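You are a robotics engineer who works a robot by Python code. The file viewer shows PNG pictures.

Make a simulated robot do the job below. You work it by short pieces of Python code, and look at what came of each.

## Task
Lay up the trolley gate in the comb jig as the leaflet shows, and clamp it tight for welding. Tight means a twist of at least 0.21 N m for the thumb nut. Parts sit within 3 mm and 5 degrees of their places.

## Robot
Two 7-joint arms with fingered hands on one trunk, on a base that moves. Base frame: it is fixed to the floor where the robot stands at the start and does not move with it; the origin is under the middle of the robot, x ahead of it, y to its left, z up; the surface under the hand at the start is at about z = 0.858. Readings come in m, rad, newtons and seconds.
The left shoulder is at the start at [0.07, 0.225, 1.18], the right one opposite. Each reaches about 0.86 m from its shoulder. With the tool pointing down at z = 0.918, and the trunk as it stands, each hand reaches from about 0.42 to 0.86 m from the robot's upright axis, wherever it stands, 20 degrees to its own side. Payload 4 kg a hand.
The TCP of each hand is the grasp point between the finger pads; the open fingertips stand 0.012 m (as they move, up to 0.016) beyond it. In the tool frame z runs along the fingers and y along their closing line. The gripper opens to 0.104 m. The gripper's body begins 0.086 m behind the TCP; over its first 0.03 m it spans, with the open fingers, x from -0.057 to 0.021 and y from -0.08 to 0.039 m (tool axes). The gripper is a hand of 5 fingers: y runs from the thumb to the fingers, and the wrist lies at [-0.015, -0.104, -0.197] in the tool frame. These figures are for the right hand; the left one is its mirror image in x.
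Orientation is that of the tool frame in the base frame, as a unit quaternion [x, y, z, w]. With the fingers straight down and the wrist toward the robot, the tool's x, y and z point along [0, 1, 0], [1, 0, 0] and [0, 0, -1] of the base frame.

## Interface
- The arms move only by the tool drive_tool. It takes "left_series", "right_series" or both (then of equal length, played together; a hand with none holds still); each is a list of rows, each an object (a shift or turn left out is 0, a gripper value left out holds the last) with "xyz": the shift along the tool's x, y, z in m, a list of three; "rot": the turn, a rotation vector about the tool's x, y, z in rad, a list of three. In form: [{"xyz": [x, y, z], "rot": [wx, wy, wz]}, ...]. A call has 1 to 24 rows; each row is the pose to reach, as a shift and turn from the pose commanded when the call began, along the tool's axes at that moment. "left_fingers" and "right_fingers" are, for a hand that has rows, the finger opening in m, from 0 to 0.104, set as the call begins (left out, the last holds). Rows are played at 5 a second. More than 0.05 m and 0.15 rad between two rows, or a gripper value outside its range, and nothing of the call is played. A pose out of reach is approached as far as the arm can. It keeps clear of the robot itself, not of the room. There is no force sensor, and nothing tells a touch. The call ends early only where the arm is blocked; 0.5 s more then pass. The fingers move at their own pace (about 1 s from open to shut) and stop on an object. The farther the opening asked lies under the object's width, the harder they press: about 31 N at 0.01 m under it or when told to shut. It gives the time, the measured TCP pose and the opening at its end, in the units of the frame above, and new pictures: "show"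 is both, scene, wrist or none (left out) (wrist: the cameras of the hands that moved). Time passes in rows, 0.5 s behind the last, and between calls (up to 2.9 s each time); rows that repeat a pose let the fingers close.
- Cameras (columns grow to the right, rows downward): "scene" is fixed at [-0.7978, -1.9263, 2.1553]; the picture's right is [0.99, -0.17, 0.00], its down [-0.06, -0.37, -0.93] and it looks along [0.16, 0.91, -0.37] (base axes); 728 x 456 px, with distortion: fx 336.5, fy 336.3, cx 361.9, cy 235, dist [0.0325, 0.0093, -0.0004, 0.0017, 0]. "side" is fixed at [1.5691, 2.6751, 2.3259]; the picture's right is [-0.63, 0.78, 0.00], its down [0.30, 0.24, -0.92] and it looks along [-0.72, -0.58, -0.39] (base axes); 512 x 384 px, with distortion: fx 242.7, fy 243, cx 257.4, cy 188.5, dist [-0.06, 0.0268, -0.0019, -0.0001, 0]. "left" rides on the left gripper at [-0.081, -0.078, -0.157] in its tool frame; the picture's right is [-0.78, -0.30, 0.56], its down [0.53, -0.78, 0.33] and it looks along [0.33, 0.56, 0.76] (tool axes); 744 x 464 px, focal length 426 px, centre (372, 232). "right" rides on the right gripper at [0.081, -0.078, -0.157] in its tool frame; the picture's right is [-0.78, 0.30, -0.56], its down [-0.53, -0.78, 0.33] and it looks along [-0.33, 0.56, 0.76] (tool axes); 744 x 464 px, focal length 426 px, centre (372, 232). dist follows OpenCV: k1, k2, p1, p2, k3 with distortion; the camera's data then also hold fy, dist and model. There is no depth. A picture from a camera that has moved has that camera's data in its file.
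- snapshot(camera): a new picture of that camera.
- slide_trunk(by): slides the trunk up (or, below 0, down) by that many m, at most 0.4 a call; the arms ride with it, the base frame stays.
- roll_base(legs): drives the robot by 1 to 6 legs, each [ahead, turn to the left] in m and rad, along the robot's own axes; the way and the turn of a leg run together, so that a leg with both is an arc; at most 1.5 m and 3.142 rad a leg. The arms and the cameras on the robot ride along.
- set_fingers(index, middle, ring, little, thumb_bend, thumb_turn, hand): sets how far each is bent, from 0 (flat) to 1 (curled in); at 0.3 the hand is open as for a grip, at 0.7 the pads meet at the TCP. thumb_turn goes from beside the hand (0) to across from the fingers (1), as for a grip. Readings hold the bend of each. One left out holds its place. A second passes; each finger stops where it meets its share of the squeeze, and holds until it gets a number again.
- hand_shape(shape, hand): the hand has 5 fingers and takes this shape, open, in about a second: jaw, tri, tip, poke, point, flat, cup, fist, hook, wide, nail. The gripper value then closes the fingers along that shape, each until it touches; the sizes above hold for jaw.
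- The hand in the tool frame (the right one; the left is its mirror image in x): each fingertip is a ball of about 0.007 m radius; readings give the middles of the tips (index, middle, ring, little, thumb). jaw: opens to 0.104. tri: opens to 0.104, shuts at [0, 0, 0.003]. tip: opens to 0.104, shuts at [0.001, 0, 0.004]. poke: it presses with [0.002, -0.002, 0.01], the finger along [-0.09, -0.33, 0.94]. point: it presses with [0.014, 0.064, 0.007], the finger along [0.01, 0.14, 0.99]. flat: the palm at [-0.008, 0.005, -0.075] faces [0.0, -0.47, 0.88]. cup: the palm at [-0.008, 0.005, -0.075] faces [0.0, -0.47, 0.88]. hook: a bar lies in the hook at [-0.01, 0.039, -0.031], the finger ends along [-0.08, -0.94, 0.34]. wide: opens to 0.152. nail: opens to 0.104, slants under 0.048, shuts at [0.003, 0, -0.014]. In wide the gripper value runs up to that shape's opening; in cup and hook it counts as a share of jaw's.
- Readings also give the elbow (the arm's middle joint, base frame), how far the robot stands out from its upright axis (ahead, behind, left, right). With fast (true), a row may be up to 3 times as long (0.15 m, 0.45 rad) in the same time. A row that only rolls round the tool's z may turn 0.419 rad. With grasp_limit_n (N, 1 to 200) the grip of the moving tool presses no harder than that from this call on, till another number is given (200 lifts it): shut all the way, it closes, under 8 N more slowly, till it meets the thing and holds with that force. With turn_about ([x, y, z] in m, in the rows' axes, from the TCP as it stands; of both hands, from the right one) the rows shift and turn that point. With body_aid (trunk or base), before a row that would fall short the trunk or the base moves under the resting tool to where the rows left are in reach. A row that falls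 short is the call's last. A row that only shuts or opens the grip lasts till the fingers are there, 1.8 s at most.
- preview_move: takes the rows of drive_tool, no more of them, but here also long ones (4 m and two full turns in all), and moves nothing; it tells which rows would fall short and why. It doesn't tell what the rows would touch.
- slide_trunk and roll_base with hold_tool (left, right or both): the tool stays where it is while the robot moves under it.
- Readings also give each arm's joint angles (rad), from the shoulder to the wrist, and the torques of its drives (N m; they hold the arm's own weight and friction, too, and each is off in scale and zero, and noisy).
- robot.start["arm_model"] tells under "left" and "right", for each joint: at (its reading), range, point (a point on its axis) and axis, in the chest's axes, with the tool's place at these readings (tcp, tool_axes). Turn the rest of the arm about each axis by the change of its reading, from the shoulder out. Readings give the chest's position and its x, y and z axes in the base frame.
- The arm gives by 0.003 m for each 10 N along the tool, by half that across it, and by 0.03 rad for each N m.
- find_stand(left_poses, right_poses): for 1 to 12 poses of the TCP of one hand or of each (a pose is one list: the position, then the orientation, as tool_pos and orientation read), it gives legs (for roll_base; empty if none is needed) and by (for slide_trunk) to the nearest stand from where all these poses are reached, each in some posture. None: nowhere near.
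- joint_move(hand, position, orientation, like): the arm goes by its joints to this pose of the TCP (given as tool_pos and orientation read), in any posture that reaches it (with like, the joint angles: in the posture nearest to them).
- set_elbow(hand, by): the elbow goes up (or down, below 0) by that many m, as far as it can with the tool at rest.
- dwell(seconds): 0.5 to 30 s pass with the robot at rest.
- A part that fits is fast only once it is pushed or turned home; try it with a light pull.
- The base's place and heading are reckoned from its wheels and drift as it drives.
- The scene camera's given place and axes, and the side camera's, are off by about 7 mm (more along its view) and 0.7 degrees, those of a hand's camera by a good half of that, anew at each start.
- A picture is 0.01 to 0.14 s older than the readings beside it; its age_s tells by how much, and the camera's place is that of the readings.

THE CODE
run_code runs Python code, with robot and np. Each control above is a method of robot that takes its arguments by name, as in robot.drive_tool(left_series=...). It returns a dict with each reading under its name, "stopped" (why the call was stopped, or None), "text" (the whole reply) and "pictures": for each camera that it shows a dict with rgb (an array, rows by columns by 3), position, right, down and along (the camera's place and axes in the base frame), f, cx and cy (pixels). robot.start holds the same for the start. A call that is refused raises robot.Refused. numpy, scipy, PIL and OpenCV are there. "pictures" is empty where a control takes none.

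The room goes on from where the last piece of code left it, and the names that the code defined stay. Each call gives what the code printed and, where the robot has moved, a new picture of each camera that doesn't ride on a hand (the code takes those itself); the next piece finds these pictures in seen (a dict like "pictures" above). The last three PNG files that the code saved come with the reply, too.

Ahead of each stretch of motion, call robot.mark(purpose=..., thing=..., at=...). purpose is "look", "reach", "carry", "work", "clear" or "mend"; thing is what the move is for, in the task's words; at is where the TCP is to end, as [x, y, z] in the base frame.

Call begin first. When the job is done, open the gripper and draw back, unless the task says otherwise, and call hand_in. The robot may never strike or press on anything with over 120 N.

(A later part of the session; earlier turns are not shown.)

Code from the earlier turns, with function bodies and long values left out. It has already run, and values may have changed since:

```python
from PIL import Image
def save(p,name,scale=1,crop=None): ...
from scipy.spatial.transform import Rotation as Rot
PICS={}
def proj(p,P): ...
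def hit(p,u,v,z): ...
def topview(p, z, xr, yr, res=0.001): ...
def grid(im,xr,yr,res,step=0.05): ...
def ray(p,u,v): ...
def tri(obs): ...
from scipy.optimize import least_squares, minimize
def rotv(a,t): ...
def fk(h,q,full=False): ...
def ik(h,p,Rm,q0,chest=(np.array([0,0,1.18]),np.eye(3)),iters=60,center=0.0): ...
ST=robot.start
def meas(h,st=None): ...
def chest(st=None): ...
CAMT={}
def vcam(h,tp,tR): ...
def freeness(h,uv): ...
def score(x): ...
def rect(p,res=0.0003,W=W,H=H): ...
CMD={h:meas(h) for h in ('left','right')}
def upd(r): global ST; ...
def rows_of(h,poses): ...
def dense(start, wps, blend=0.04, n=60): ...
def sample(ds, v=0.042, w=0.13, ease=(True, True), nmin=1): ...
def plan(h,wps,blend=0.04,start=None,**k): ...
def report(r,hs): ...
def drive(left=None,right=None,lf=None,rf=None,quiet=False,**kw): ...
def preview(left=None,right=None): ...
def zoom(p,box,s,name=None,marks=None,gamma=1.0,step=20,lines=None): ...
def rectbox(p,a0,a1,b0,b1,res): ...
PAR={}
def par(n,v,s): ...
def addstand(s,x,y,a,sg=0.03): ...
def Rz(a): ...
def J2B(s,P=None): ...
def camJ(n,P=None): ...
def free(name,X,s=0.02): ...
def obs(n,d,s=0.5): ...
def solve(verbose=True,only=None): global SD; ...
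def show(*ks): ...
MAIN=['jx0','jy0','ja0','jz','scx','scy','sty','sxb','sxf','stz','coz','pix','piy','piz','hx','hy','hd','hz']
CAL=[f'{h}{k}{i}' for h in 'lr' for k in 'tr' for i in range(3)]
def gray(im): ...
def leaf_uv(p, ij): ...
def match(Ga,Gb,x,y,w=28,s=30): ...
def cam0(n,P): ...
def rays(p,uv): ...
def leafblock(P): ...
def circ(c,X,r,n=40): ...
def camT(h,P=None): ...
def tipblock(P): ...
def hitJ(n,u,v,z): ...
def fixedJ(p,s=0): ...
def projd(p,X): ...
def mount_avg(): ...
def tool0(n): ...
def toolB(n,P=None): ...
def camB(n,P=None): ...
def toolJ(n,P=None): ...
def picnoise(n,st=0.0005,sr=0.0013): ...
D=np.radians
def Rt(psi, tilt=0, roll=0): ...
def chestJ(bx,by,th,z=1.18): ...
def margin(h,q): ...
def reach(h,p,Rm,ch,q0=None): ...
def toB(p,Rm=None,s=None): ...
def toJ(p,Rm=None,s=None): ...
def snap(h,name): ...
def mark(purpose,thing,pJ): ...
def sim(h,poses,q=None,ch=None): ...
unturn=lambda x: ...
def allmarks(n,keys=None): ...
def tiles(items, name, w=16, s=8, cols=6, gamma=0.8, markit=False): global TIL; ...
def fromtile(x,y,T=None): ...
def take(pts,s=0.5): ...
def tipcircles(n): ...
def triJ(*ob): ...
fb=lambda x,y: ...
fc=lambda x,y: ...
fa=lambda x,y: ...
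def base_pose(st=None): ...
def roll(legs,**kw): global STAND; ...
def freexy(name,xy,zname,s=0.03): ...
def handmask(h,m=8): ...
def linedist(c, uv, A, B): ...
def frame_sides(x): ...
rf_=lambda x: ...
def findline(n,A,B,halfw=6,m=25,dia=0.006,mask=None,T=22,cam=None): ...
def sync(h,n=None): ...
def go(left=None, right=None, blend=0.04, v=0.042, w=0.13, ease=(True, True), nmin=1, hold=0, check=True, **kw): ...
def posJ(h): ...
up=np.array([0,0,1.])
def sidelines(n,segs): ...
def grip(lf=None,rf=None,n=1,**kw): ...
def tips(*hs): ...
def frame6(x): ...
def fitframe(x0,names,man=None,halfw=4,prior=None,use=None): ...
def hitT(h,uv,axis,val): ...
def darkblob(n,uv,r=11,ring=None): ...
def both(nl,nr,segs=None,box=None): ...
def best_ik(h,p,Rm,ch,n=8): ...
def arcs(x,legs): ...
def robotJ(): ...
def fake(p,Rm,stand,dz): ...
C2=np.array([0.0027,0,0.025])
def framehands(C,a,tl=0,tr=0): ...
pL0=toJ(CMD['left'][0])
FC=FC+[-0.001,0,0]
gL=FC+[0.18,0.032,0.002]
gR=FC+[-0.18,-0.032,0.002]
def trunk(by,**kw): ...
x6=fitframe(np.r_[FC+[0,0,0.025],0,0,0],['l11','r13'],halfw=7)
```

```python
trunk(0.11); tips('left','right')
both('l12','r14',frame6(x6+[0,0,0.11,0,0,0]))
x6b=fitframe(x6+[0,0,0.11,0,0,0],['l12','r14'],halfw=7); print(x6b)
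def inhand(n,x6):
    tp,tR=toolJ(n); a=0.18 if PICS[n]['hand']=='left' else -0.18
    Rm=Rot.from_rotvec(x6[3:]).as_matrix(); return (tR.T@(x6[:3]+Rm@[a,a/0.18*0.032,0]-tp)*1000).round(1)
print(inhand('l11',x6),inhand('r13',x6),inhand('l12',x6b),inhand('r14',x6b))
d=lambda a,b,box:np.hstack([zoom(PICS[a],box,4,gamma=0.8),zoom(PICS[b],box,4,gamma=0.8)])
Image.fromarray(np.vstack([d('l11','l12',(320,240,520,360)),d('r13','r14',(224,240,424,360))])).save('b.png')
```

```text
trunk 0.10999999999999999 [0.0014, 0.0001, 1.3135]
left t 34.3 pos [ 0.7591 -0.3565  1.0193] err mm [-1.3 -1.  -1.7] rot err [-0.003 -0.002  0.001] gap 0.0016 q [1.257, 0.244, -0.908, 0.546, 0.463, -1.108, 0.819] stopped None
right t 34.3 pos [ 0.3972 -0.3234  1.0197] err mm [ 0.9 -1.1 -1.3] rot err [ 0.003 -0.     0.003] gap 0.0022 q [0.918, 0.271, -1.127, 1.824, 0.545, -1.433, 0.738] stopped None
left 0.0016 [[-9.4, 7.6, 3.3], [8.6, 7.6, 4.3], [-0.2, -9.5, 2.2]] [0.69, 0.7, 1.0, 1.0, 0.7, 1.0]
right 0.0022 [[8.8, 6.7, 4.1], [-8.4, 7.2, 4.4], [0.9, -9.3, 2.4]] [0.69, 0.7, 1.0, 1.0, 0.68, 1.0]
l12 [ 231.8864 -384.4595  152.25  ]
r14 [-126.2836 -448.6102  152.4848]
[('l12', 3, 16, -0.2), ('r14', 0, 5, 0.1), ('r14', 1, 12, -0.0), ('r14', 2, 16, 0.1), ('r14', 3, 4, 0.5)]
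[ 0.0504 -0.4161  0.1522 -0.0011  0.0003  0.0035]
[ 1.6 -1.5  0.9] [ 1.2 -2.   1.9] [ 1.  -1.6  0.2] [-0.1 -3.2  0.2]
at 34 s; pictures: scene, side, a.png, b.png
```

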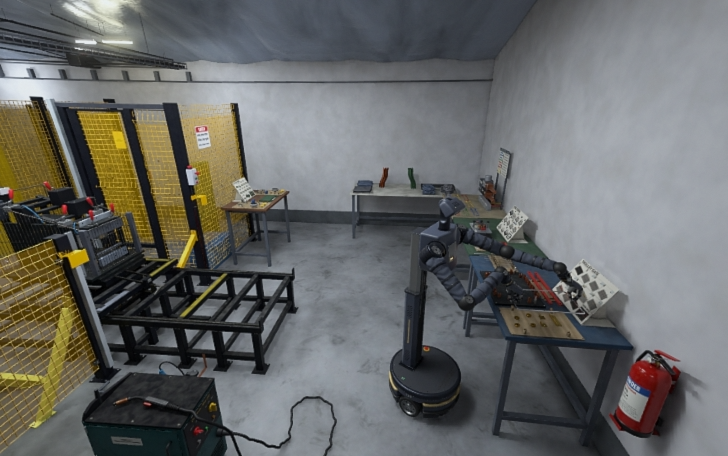

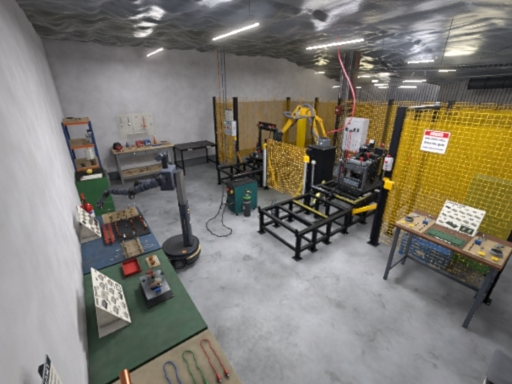

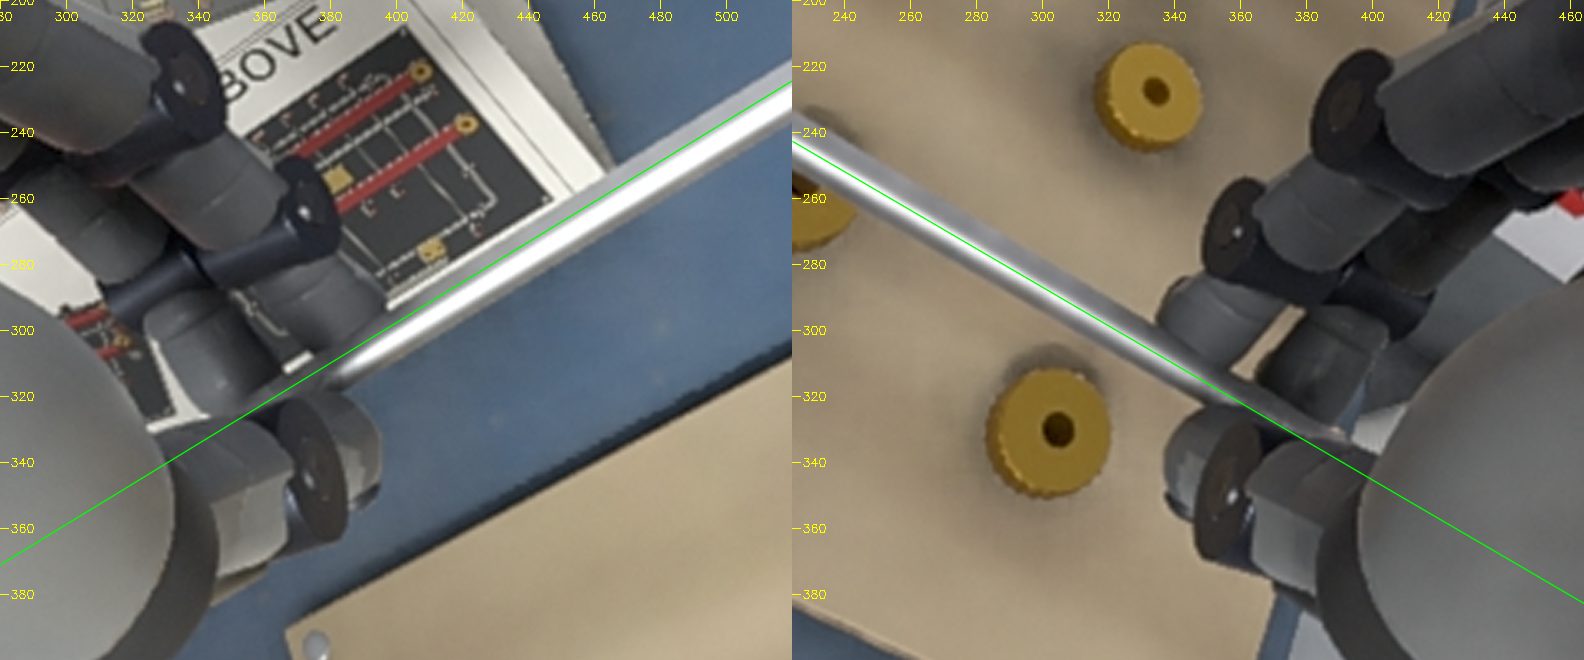

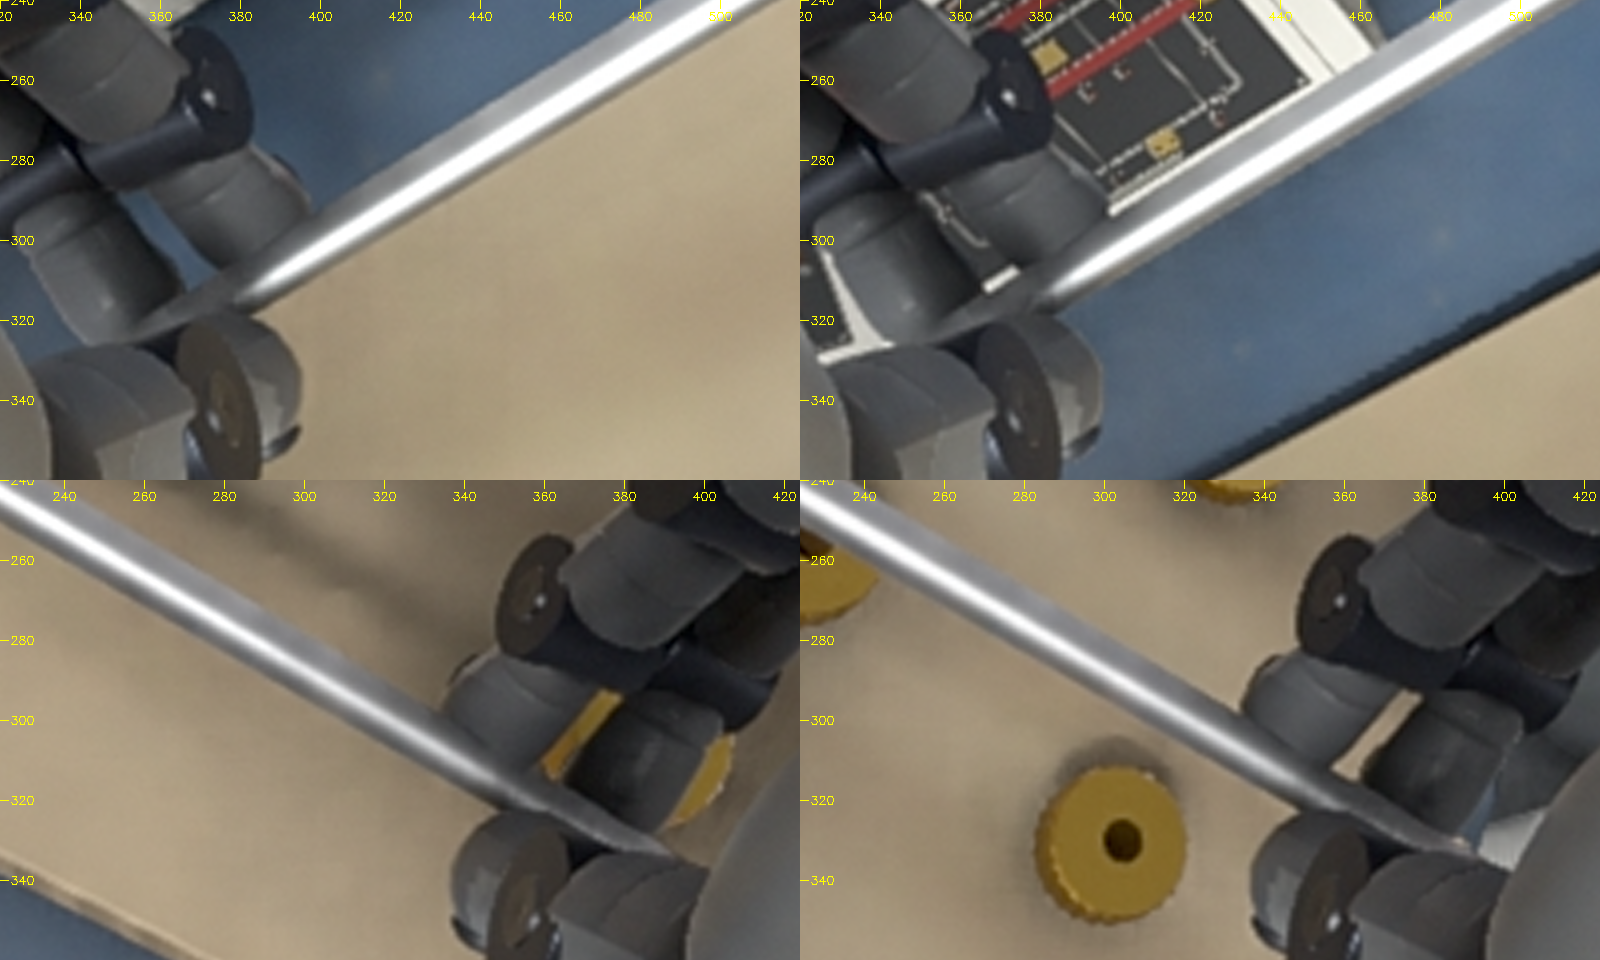

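```python
r_now=robotJ(); WS=np.array([-0.525,0.03,D(3)])
f=lambda v:sum(np.hypot(v[2*i],0.55*v[2*i+1]) for i in range(3))
o=minimize(f,[-0.44,-0.13,0,0.78,0.44,-0.1],constraints=[dict(type='eq',fun=lambda v:arcs(r_now,v.reshape(-1,2))[-1]-WS),dict(type='eq',fun=lambda v:v[2])])
legs=o.x.reshape(-1,2).round(4); print(legs)
roll(legs); tips('left','right'); print(robotJ())
l13=snap('left','l13'); r15=snap('right','r15')
for n,f in (('l13','a.png'),('r15','b.png')): zoom(PICS[n],(0,0,744,464),2.1,f,marks=list(allmarks(n).values()),gamma=0.8,step=50)
```

```text
[[-0.4254 -0.0849]
 [ 0.      0.7554]
 [ 0.4313 -0.0988]]
base [-0.0014  0.0004 -0.787 ] -> [ 0.149   0.2285 -0.233 ] stopped None [0.1454, 0.2241, 1.313]
left t 41.3 pos [0.9794 0.3238 1.0231] err mm [-4.7 -2.9  2.1] rot err [ 0.002 -0.004  0.001] gap 0.0013 q [1.258, 0.243, -0.906, 0.541, 0.461, -1.11, 0.815] stopped None
right t 41.3 pos [0.6534 0.1585 1.0219] err mm [-3.6 -4.8  0.9] rot err [-0.002 -0.003  0.004] gap 0.0031 q [0.922, 0.265, -1.129, 1.822, 0.545, -1.44, 0.737] stopped None
left 0.0013 [[-9.4, 7.6, 3.3], [8.6, 7.6, 4.3], [-0.2, -9.5, 2.2]] [0.69, 0.69, 1.0, 1.0, 0.7, 1.0]
right 0.0031 [[8.8, 6.7, 4.1], [-8.4, 7.2, 4.4], [0.8, -10.1, 1.9]] [0.7, 0.7, 1.0, 1.0, 0.67, 1.0]
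[-0.5141  0.0137  0.0359]
at 41 s; pictures: scene, side, a.png, b.png
```

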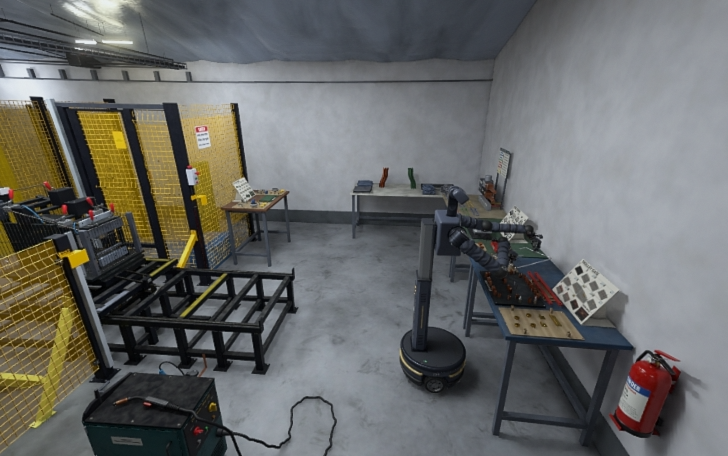

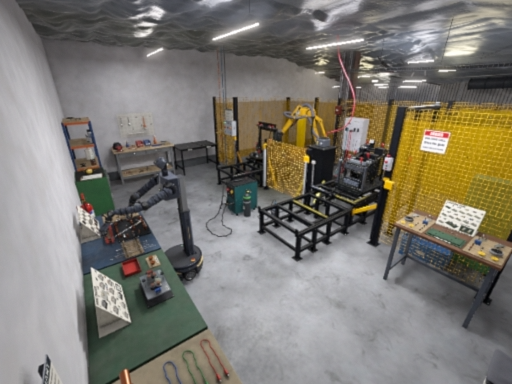

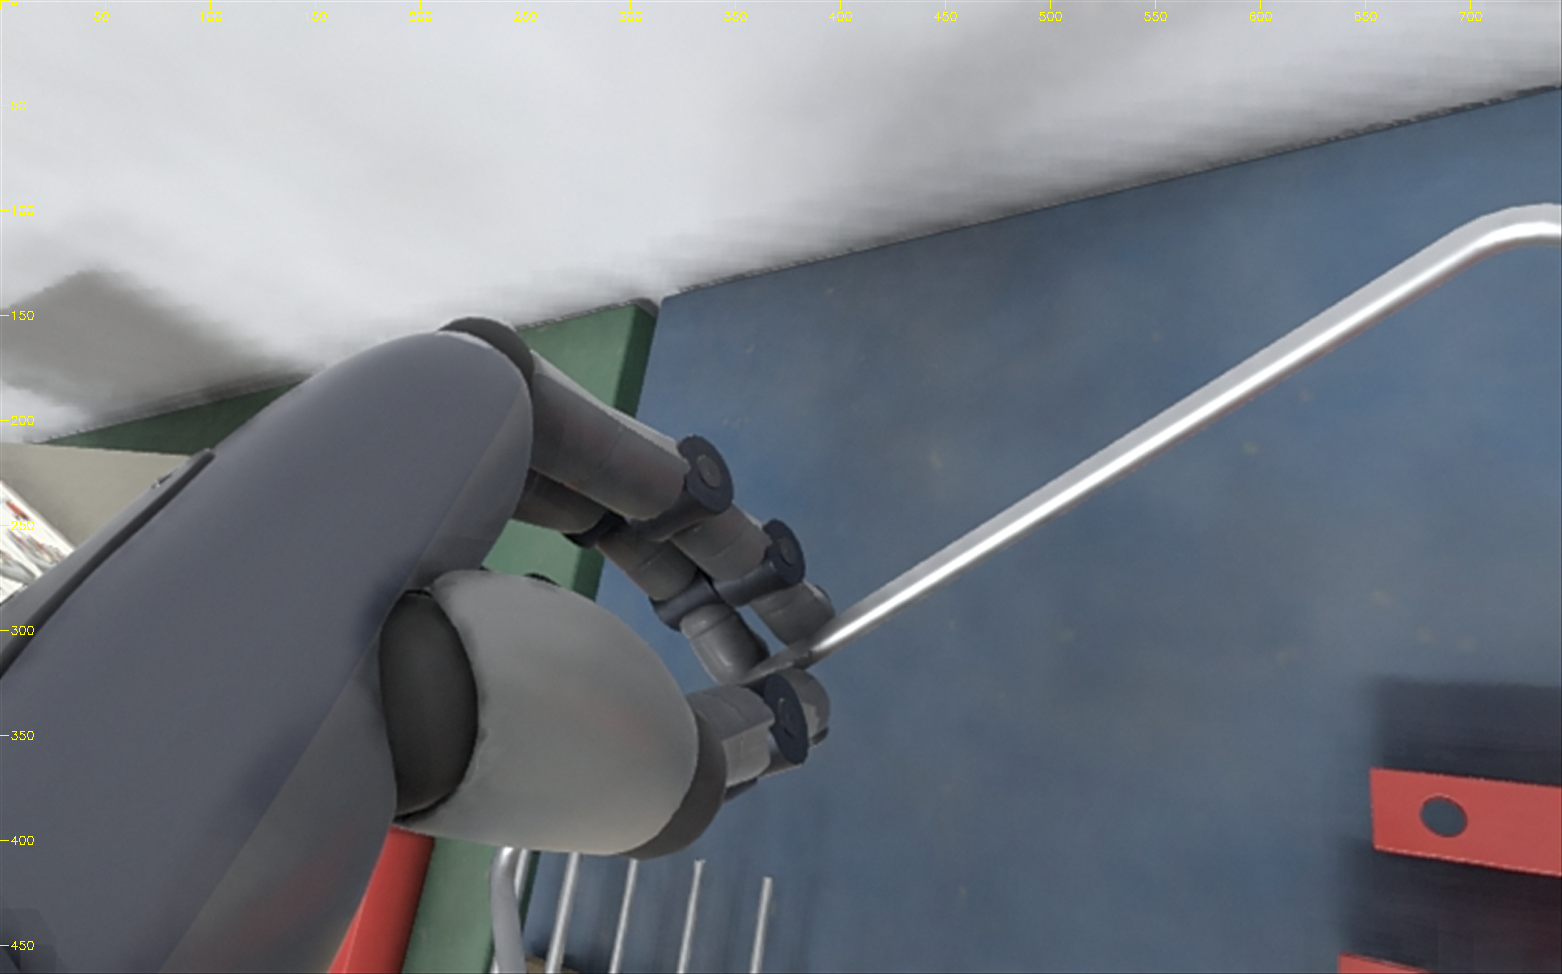

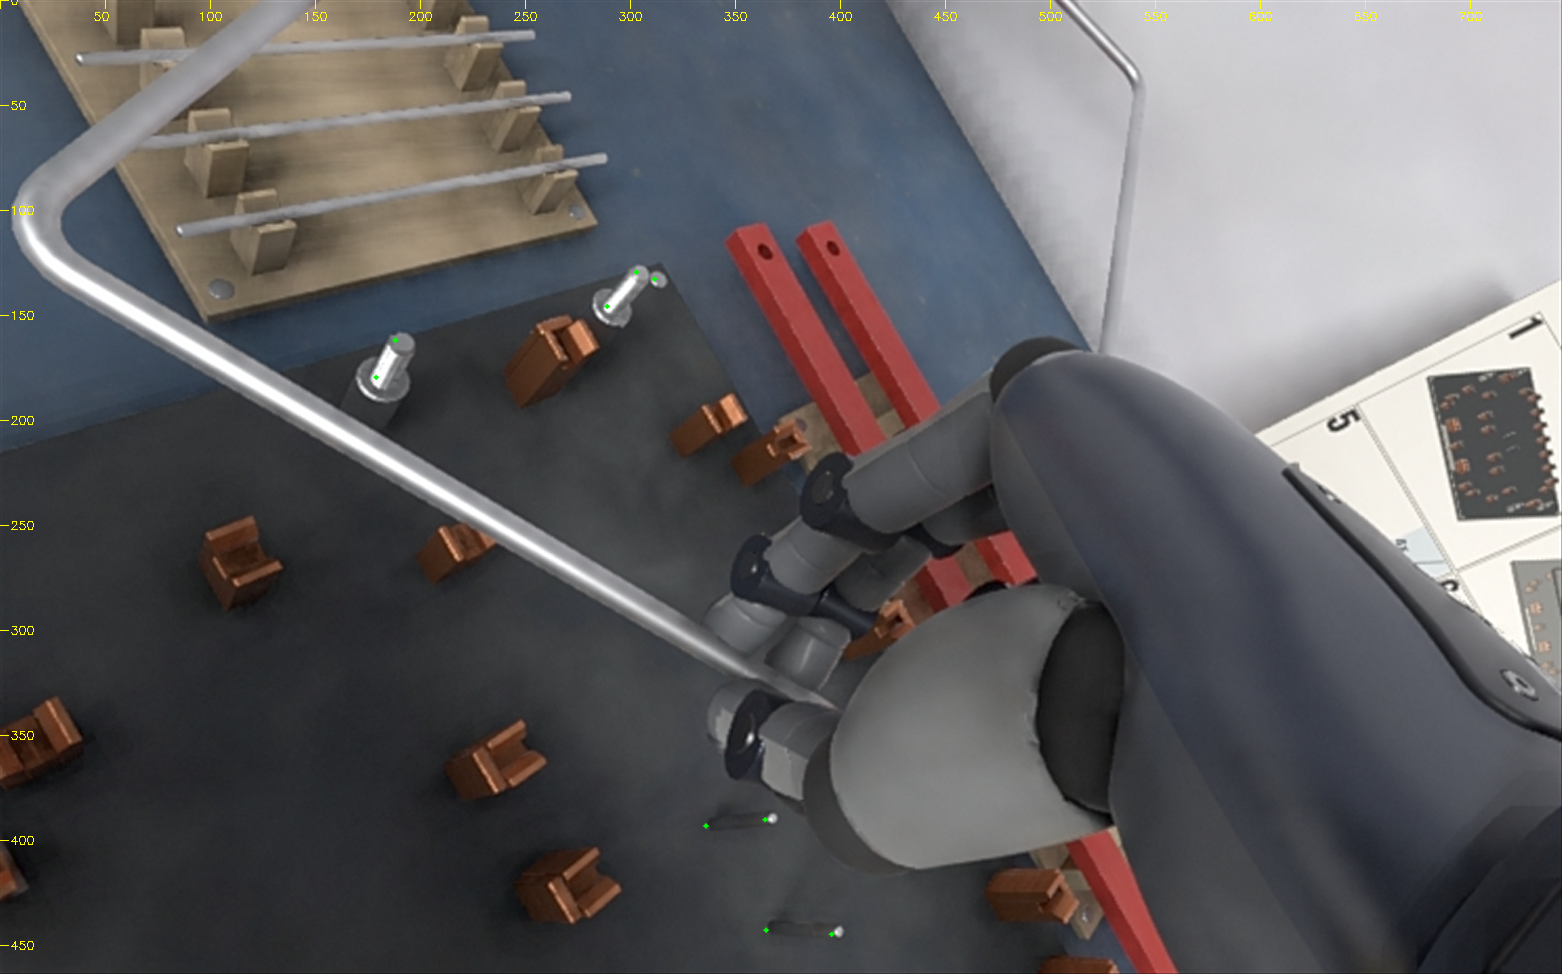

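```python
tiles([('r15',k,u) for k,u in allmarks('r15').items()],'a.png')
```

```text
at 41 s; pictures: a.png
```

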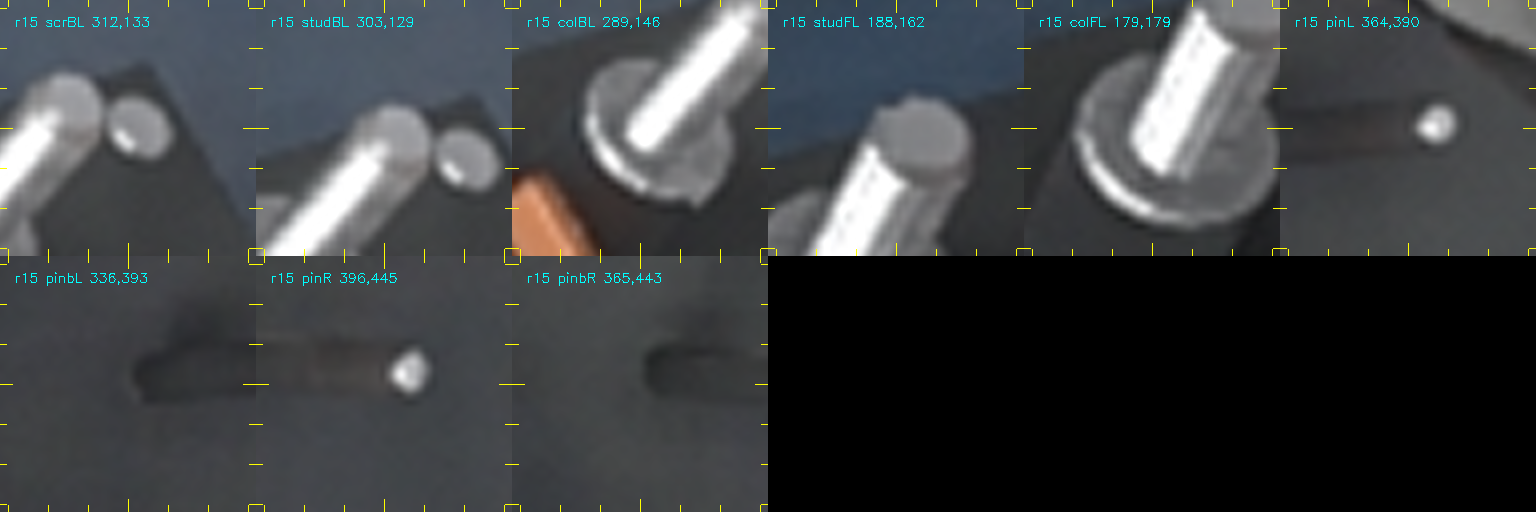

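```python
take([(140,127),(394,134),(658,130,0.7),(921,134),(1181,138,0.7),(1440,123),(152,379,1),(414,371),(664,368,1)])
solve(['r15']); show('jx2','jy2','ja2','jz')
x6=fitframe(np.r_[(toolJ('l13')[0]+toolJ('r15')[0])/2-[0,0,0.001],0,0,np.arctan2(*(toolJ('l13')[0]-toolJ('r15')[0])[[1,0]])-np.arctan2(0.064,0.36)],['l13','r15'],halfw=7)
print(x6,inhand('l13',x6),inhand('r15',x6))
rel=[]
for a,b in (('l10','r12'),('l11','r13'),('l12','r14'),('l13','r15')):
    pl_,Rl=toolJ(a); pr_,Rr=toolJ(b); Rm=Rot.from_matrix([Rl,Rr]).mean().as_matrix(); rel.append(Rm.T@(pl_-pr_)); print(rel[-1]*1000,Rot.from_matrix(Rl.T@Rr).as_rotvec())
sync('left','l13'); sync('right','r15')
def rigid(C0,R0,wps,**k):
    # move both hands rigidly with a body whose pose (jig axes) goes from (C0,R0) through wps
    d=dense((C0,R0),wps,k.pop('blend',0.03)); ds=[]
    for h in ('left','right'):
        p,Rm=toJ(*CMD[h]); lp_=R0.T@(p-C0); lR=R0.T@Rm
        ds.append([toB(c+Rc@lp_,Rc@lR) for c,Rc in d])
    return sample(ds,**k)
R6=Rot.from_rotvec(x6[3:]).as_matrix(); yaw0=np.arctan2(R6[1,0],R6[0,0])
pl,pr=rigid(x6[:3],Rz(yaw0),[(C2+[0.02,0.03,0.07],Rz(D(82))),(C2+[0,0,0.035],Rz(D(90)))],v=0.028,w=0.08)
print(len(pl),sim('left',pl),sim('right',pr)); print(preview(left=pl,right=pr))
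```

```text
r15 n 9 rms 0.46 []
jx2=640.1±0.9, jy2=73.3±0.8, ja2=-260.8±2.6, jz=867.3±1.0
[('l13', 3, 15, -0.0), ('r15', 0, 4, -0.1), ('r15', 1, 12, 0.0), ('r15', 2, 17, -0.1), ('r15', 3, 4, -0.1)]
[ 0.1258  0.2071  0.1536 -0.0139 -0.0076  0.5507] [ 0.1 -1.3  1.5] [ 1.  -2.4  1. ]
[ 62.7063 359.7924   1.0395] [ 0.0005  0.0059 -0.0018]
[ 63.4228 359.5274   0.4426] [ 0.0033  0.0051 -0.0008]
[ 63.2778 358.3228   1.3332] [ 0.0017  0.005  -0.002 ]
[ 64.7711 358.8526   0.4501] [ 0.0019 -0.004  -0.0031]
15 (array([0.39, 0.55, 0.62, 0.52, 0.43, 0.33, 0.24, 0.16, 0.07, 0.01, 0.03, 0.03, 0.03, 0.04, 0.06]), array([ 1.22,  0.36, -1.69,  1.57,  1.02, -1.95,  2.79])) (array([0.62, 0.65, 0.63, 0.64, 0.65, 0.68, 0.72, 0.77, 0.83, 0.9 , 0.93, 0.88, 0.85, 0.81, 0.8 ]), array([ 0.89,  0.75, -1.04,  1.32,  1.7 , -1.21, -1.23]))
every row is in reach
left fingertips at the last pose, as now bent (base frame): [[0.671, 0.26, 0.924], [0.653, 0.265, 0.924], [0.634, 0.256, 0.993], [0.623, 0.259, 0.999], [0.657, 0.246, 0.925]]
right fingertips at the last pose, as now bent (base frame): [[0.622, -0.098, 0.924], [0.639, -0.102, 0.924], [0.652, -0.118, 0.993], [0.663, -0.122, 0.998], [0.626, -0.116, 0.926]]
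at 41 s; pictures: scene, side
```

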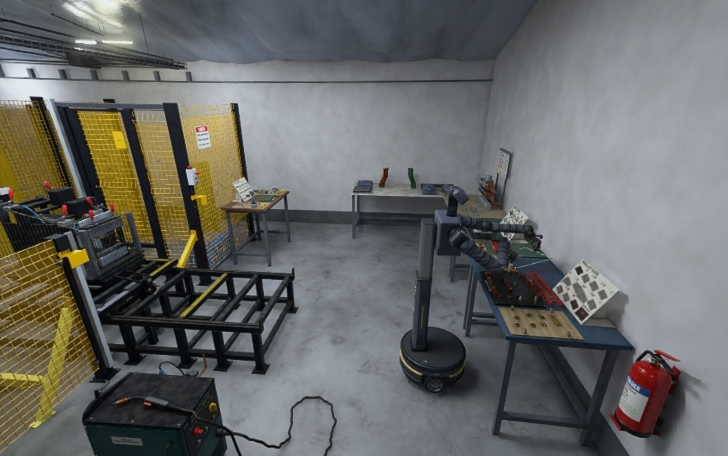

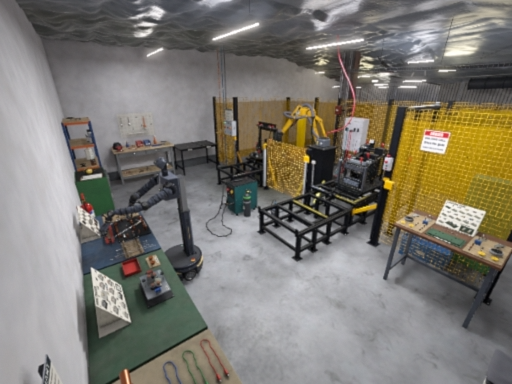

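```python
def leanseq(ps,deg,piv=(0,-0.001,0.0015)):
    out=[]; n=len(ps); piv=np.array(piv)
    for i,(p,Rm) in enumerate(ps):
        t=min(1,(i+1)/(0.7*n)); R2=Rm@Rot.from_rotvec([-D(deg*t),0,0]).as_matrix(); out.append((p+Rm@piv-R2@piv,R2))
    return out
pl2=leanseq(pl,-10); print(sim('left',pl2)); t=preview(left=pl2,right=pr); print(t[:30]); assert t.startswith('every')
mark('carry','frame',[0.0347,-0.18,0.027])
drive(left=pl2,right=pr); tips('left','right')
l14=snap('left','l14'); r16=snap('right','r16')
xg=np.r_[C2+[0,0,0.035],0,0,np.pi/2]
for n,f in (('l14','a.png'),('r16','b.png')): zoom(PICS[n],(0,0,744,464),2.1,f,marks=list(allmarks(n).values()),lines=sidelines(n,frame6(xg)),gamma=0.8,step=50)
```

```text
(array([0.36, 0.51, 0.62, 0.53, 0.44, 0.35, 0.27, 0.2 , 0.14, 0.1 , 0.06, 0.05, 0.05, 0.06, 0.08]), array([ 1.08,  0.47, -1.46,  1.65,  0.93, -1.92,  2.68]))
every row is in reach
left fin
left t 44.8 pos [0.6613 0.256  0.9282] err mm [ 2.6 -0.2 -0.5] rot err [ 0.004 -0.001  0.002] gap 0.0002 q [0.965, 0.445, -1.299, 1.648, 0.792, -2.014, 2.606] stopped None
right t 44.8 pos [ 0.6289 -0.1054  0.9289] err mm [0.  2.1 0.7] rot err [ 0.002 -0.    -0.002] gap 0.003 q [0.862, 0.744, -0.983, 1.333, 1.672, -1.237, -1.216] stopped None
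left 0.0002 [[-8.5, 8.5, 4.3], [8.2, 8.6, 4.7], [-0.1, -8.1, 3.6]] [0.67, 0.68, 1.0, 1.0, 0.7, 1.0]
right 0.003 [[9.1, 6.1, 4.0], [-8.6, 5.6, 4.1], [0.0, -11.7, 3.2]] [0.7, 0.7, 1.0, 1.0, 0.67, 1.0]
at 45 s; pictures: scene, side, a.png, b.png
```

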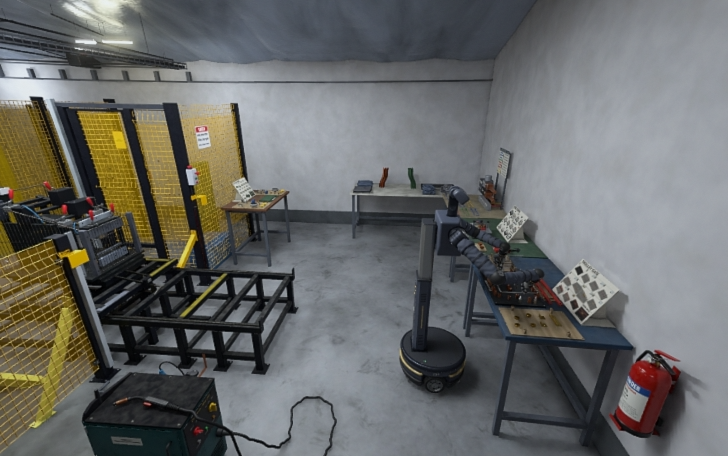

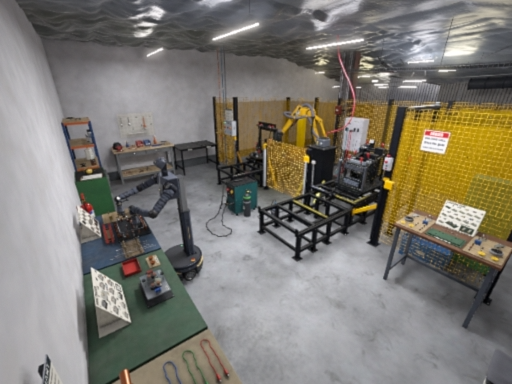

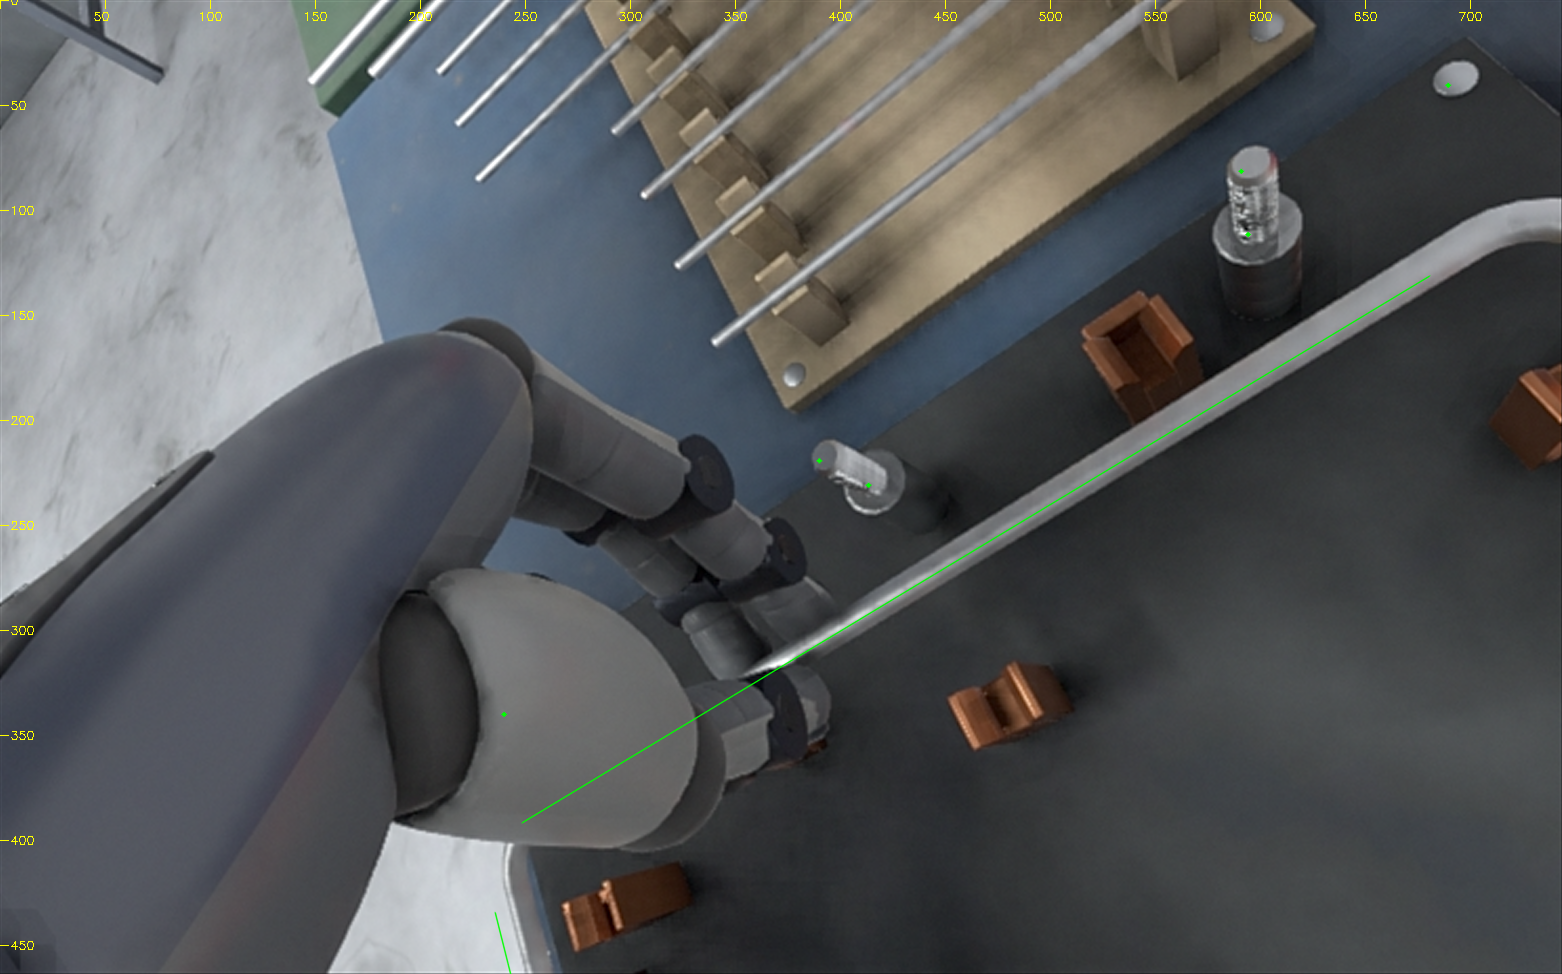

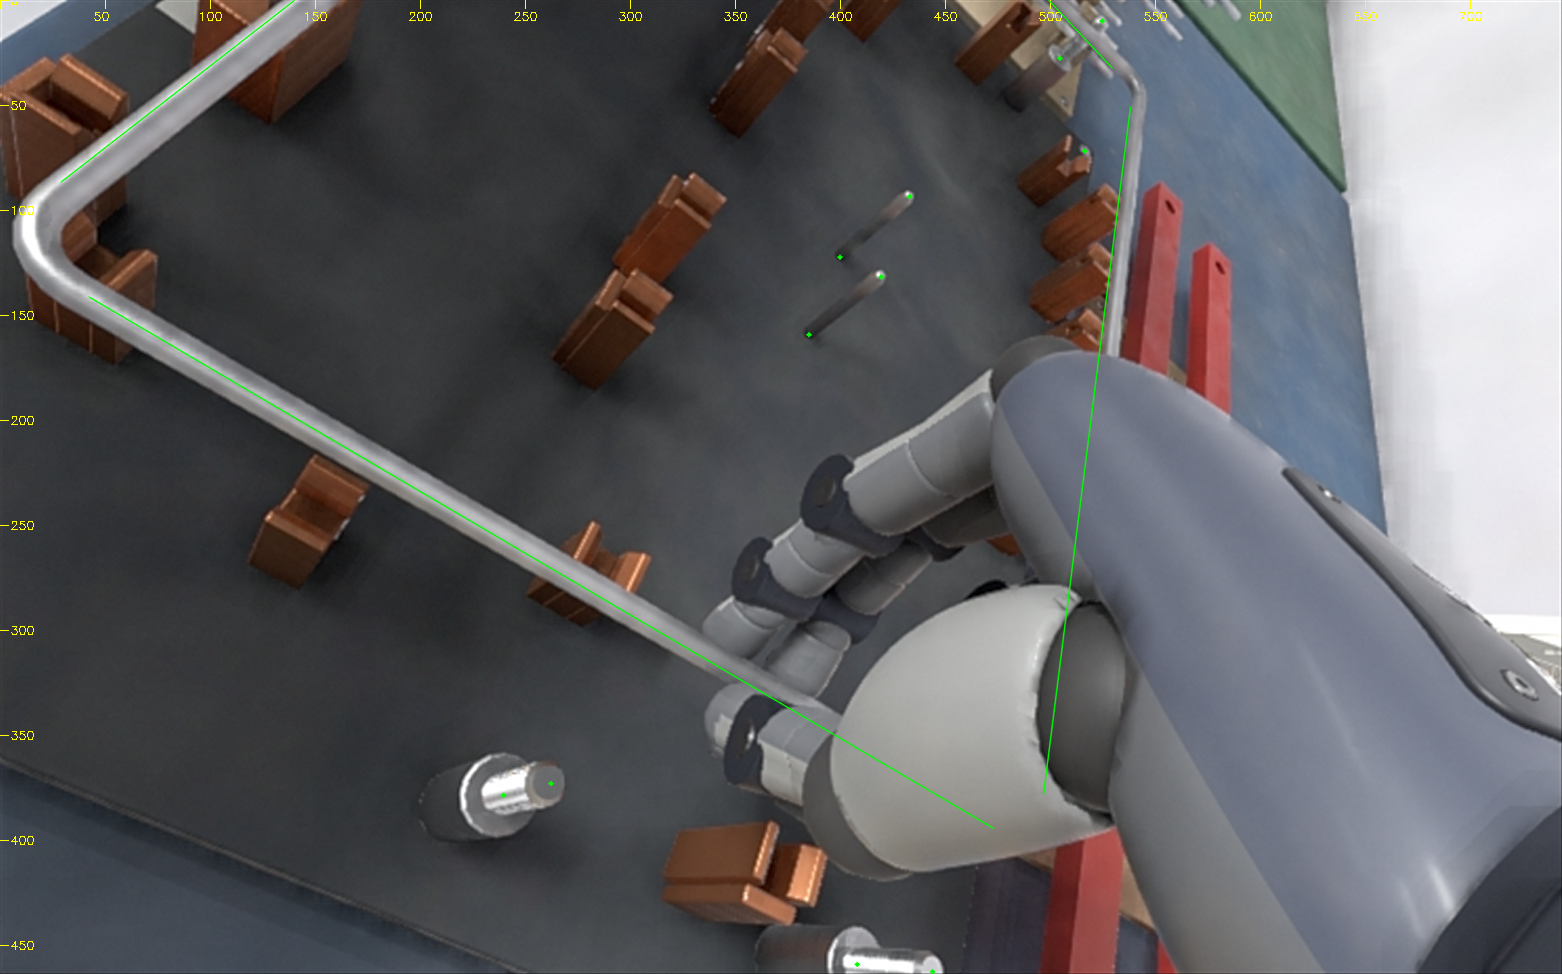

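```python
it=[('l14','scrBL',(693,37)),('l14','studBL',(596,77)),('l14','colBL',(599,109)),('l14','studFL',(394,218)),('l14','colFL',(416,229)),('l14','kscrF',(378,179)),
('l14','kscrB',(603,13)),('r15','kscrF',(105,137)),('r15','kscrB',(274,101)),('l0','kscrF',(365,221)),('l0','kscrB',(357,131)),('l1','kscrF',(436,409)),
('r16','studFR',(260,373)),('r16','colFR',(238,378)),('r16','pinL',(433,93)),('r16','pinR',(419,131)),('r16','pinbL',(400,122)),('r16','pinbR',(386,159)),
('r3','kscrF',(230,24)),('r3','kscrB',(341,47))]
tiles(it,'a.png',w=24,s=6,cols=5)
```

```text
at 45 s; pictures: a.png
```

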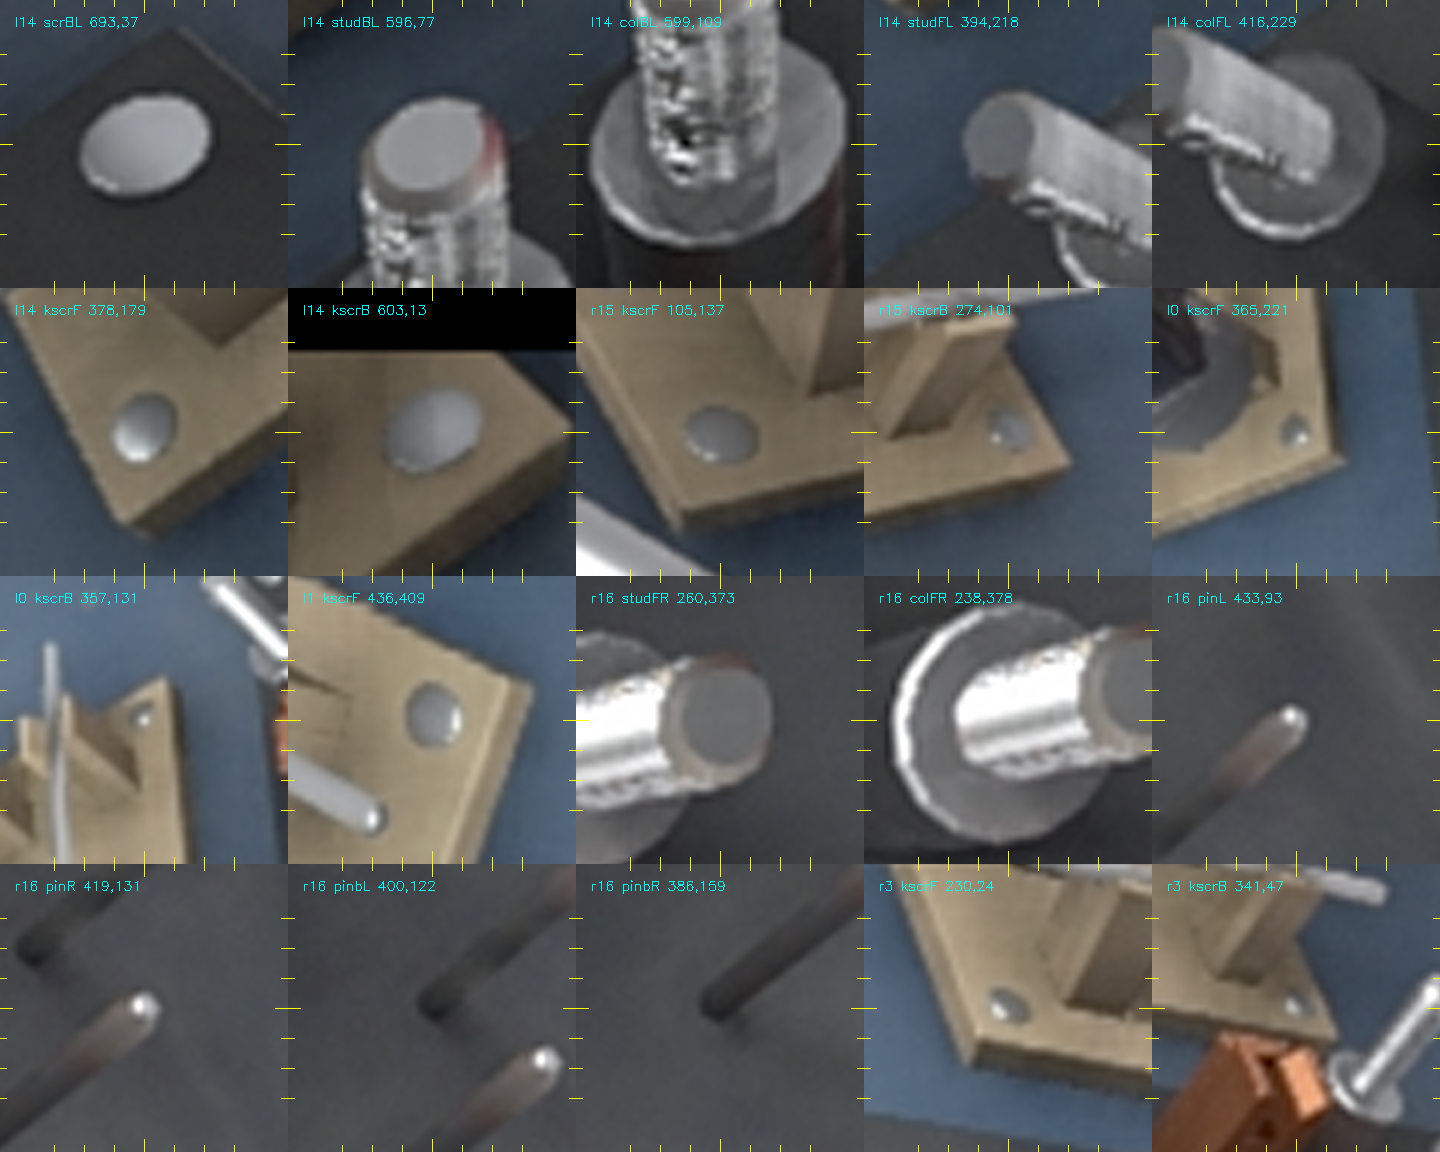

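```python
par('kz',-0.005,0.01)
for k_,uv in (('kscrF',(105,137)),('kscrB',(274,101))): freexy(k_,hitJ('r15',*uv,-0.005)[:2],'kz')
take([(145,145),(433,145),(718,140,0.7),(1000,134),(1299,146,0.7),(145,428),(433,430),(721,434),(1011,430),(1296,431),(144,717),(434,715),(724,717),(1004,721,0.7),(1295,717),(147,1005),(437,1003,1),(718,1003,1),(1009,1005),(1296,1007)])
mount_avg(); print(CAMT['right'][0])
solve(); show(*MAIN); show(*CAL); show('jx2','jy2','ja2','kz'); print(tipblock(PAR))
show(*[f'{n}_{k}{i}' for n in ('l14','r15','r16') for k in 'tr' for i in range(3)])
x6=fitframe(xg,['l14','r16'],halfw=7); print(x6,x6[:3]-C2,inhand('l14',x6),inhand('r16',x6))
R6=Rot.from_rotvec(x6[3:]).as_matrix(); print(Rot.from_matrix(R6@Rz(-np.pi/2)).as_rotvec())
for n in ('l14','r16'): print(toolJ(n)[0]*1000)
```

```text
[ 0.0814 -0.0779 -0.1575]
l0 n 16 rms 0.58 []
r0 n 13 rms 0.49 []
l1 n 11 rms 0.36 []
r3 n 17 rms 0.6 []
l2 n 11 rms 0.18 []
r4 n 6 rms 0.17 []
l3 n 5 rms 0.17 []
r5 n 3 rms 0.24 []
l6 n 5 rms 0.11 []
r8 n 3 rms 0.28 []
l4 n 5 rms 0.17 []
r6 n 3 rms 0.38 []
r15 n 11 rms 0.52 []
l14 n 7 rms 0.42 []
r16 n 6 rms 0.4 []
jx0=638.5±0.5, jy0=73.1±0.4, ja0=-269.7±1.1, jz=867.3±0.7, scx=154.3±0.3, scy=231.9±0.3, sty=215.1±0.2, sxb=98.7±0.3, sxf=2.8±0.3, stz=57.5±0.6, coz=31.4±0.6, pix=39.9±0.3, piy=22.5±0.1, piz=40.4±0.4, hx=-130.3±0.3, hy=67.9±0.2, hd=9.0±0.1, hz=35.4±0.6
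lt0=1.6±0.5, lt1=-0.7±0.5, lt2=5.6±0.6, lr0=4.8±1.5, lr1=11.7±1.5, lr2=1.3±1.3, rt0=-0.3±0.4, rt1=-2.5±0.4, rt2=0.5±0.6, rr0=5.7±1.3, rr1=5.7±1.3, rr2=4.8±1.0
jx2=640.4±0.5, jy2=73.4±0.4, ja2=-263.1±1.3, kz=-8.2±0.7
[-0.5748 -0.0237  0.2362  0.0099  0.529   1.0018  0.6034  0.2837 -0.1071  0.1372 -0.4743  0.4036]
l14_t0=-0.4±0.4, l14_t1=0.0±0.4, l14_t2=-0.2±0.4, l14_r0=-0.1±1.2, l14_r1=0.3±1.2, l14_r2=-0.6±1.2, r15_t0=0.1±0.4, r15_t1=0.1±0.4, r15_t2=0.0±0.4, r15_r0=0.5±1.2, r15_r1=0.1±1.2, r15_r2=-0.1±1.1, r16_t0=0.2±0.4, r16_t1=-0.1±0.4, r16_t2=-0.2±0.4, r16_r0=-0.4±1.2, r16_r1=0.1±1.3, r16_r2=-0.1±1.1
[('l14', 3, 16, 0.1), ('r16', 0, 5, -0.2), ('r16', 1, 12, 1.3), ('r16', 2, 18, -0.1), ('r16', 3, 4, -2.2)]
[ 0.0028  0.002   0.056  -0.0523 -0.0365  1.5611] [0.0001 0.002  0.031 ] [-0.1  2.4  7.3] [ 2.7 -2.3  3. ]
[-0.0101 -0.0566 -0.0093]
[-27.5919 181.0907  60.0367]
[  35.7144 -176.005    62.5894]
at 45 s; pictures: none, as the robot has not moved
```

```python
def fitframe2(x0,names,halfw=6):
    cams={n:camJ(n) for n in names}; x=np.array(x0,float)
    for it_ in range(2):
        FL=[(n,i,findline(n,A,B,halfw=halfw if it_==0 else 3,mask=handmask(PICS[n]['hand']))) for n in names for i,(A,B) in enumerate(frame6(x))]
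        FL=[f for f in FL if len(f[2])]
        def rr(x):
            Rm=Rot.from_rotvec(x[3:]).as_matrix(); e=[]
            for n in names:
                tp,tR=toolJ(n); a=0.18 if PICS[n]['hand']=='left' else -0.18
                e.append((tR.T@(x[:3]+Rm@[a,a/0.18*0.032,0]-tp)-[0,-0.001,0.002])/[0.002,0.002,0.0007])
            return np.concatenate([linedist(cams[n],uv,*frame6(x)[i])/np.sqrt(len(uv))*1.5 for n,i,uv in FL]+e)
        x=least_squares(rr,x,loss='soft_l1',f_scale=1,x_scale=0.001).x
    print([(n,i,len(uv),float(np.median(linedist(cams[n],uv,*frame6(x)[i])).round(1))) for n,i,uv in FL])
    return x
x6=fitframe2(xg+[0,0.002,0,0,0,0],['l14','r16']); print(x6[:3]-C2,inhand('l14',x6),inhand('r16',x6))
R6=Rot.from_rotvec(x6[3:]).as_matrix(); print(Rot.from_matrix(R6@Rz(-np.pi/2)).as_rotvec())
for n,f in (('l14','a.png'),('r16','b.png')): zoom(PICS[n],(0,0,744,464),2.1,f,marks=list(allmarks(n).values()),lines=sidelines(n,frame6(x6)),gamma=0.8,step=50)
```

```text
[('l14', 3, 16, 0.5), ('r16', 0, 5, 0.0), ('r16', 1, 12, 2.5), ('r16', 2, 17, -0.4), ('r16', 3, 5, -1.8)]
[0.0019 0.0008 0.0339] [0.2 0.  2.5] [-1.2 -3.2  2.3]
[-0.0054 -0.0132  0.0021]
at 45 s; pictures: a.png, b.png
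```

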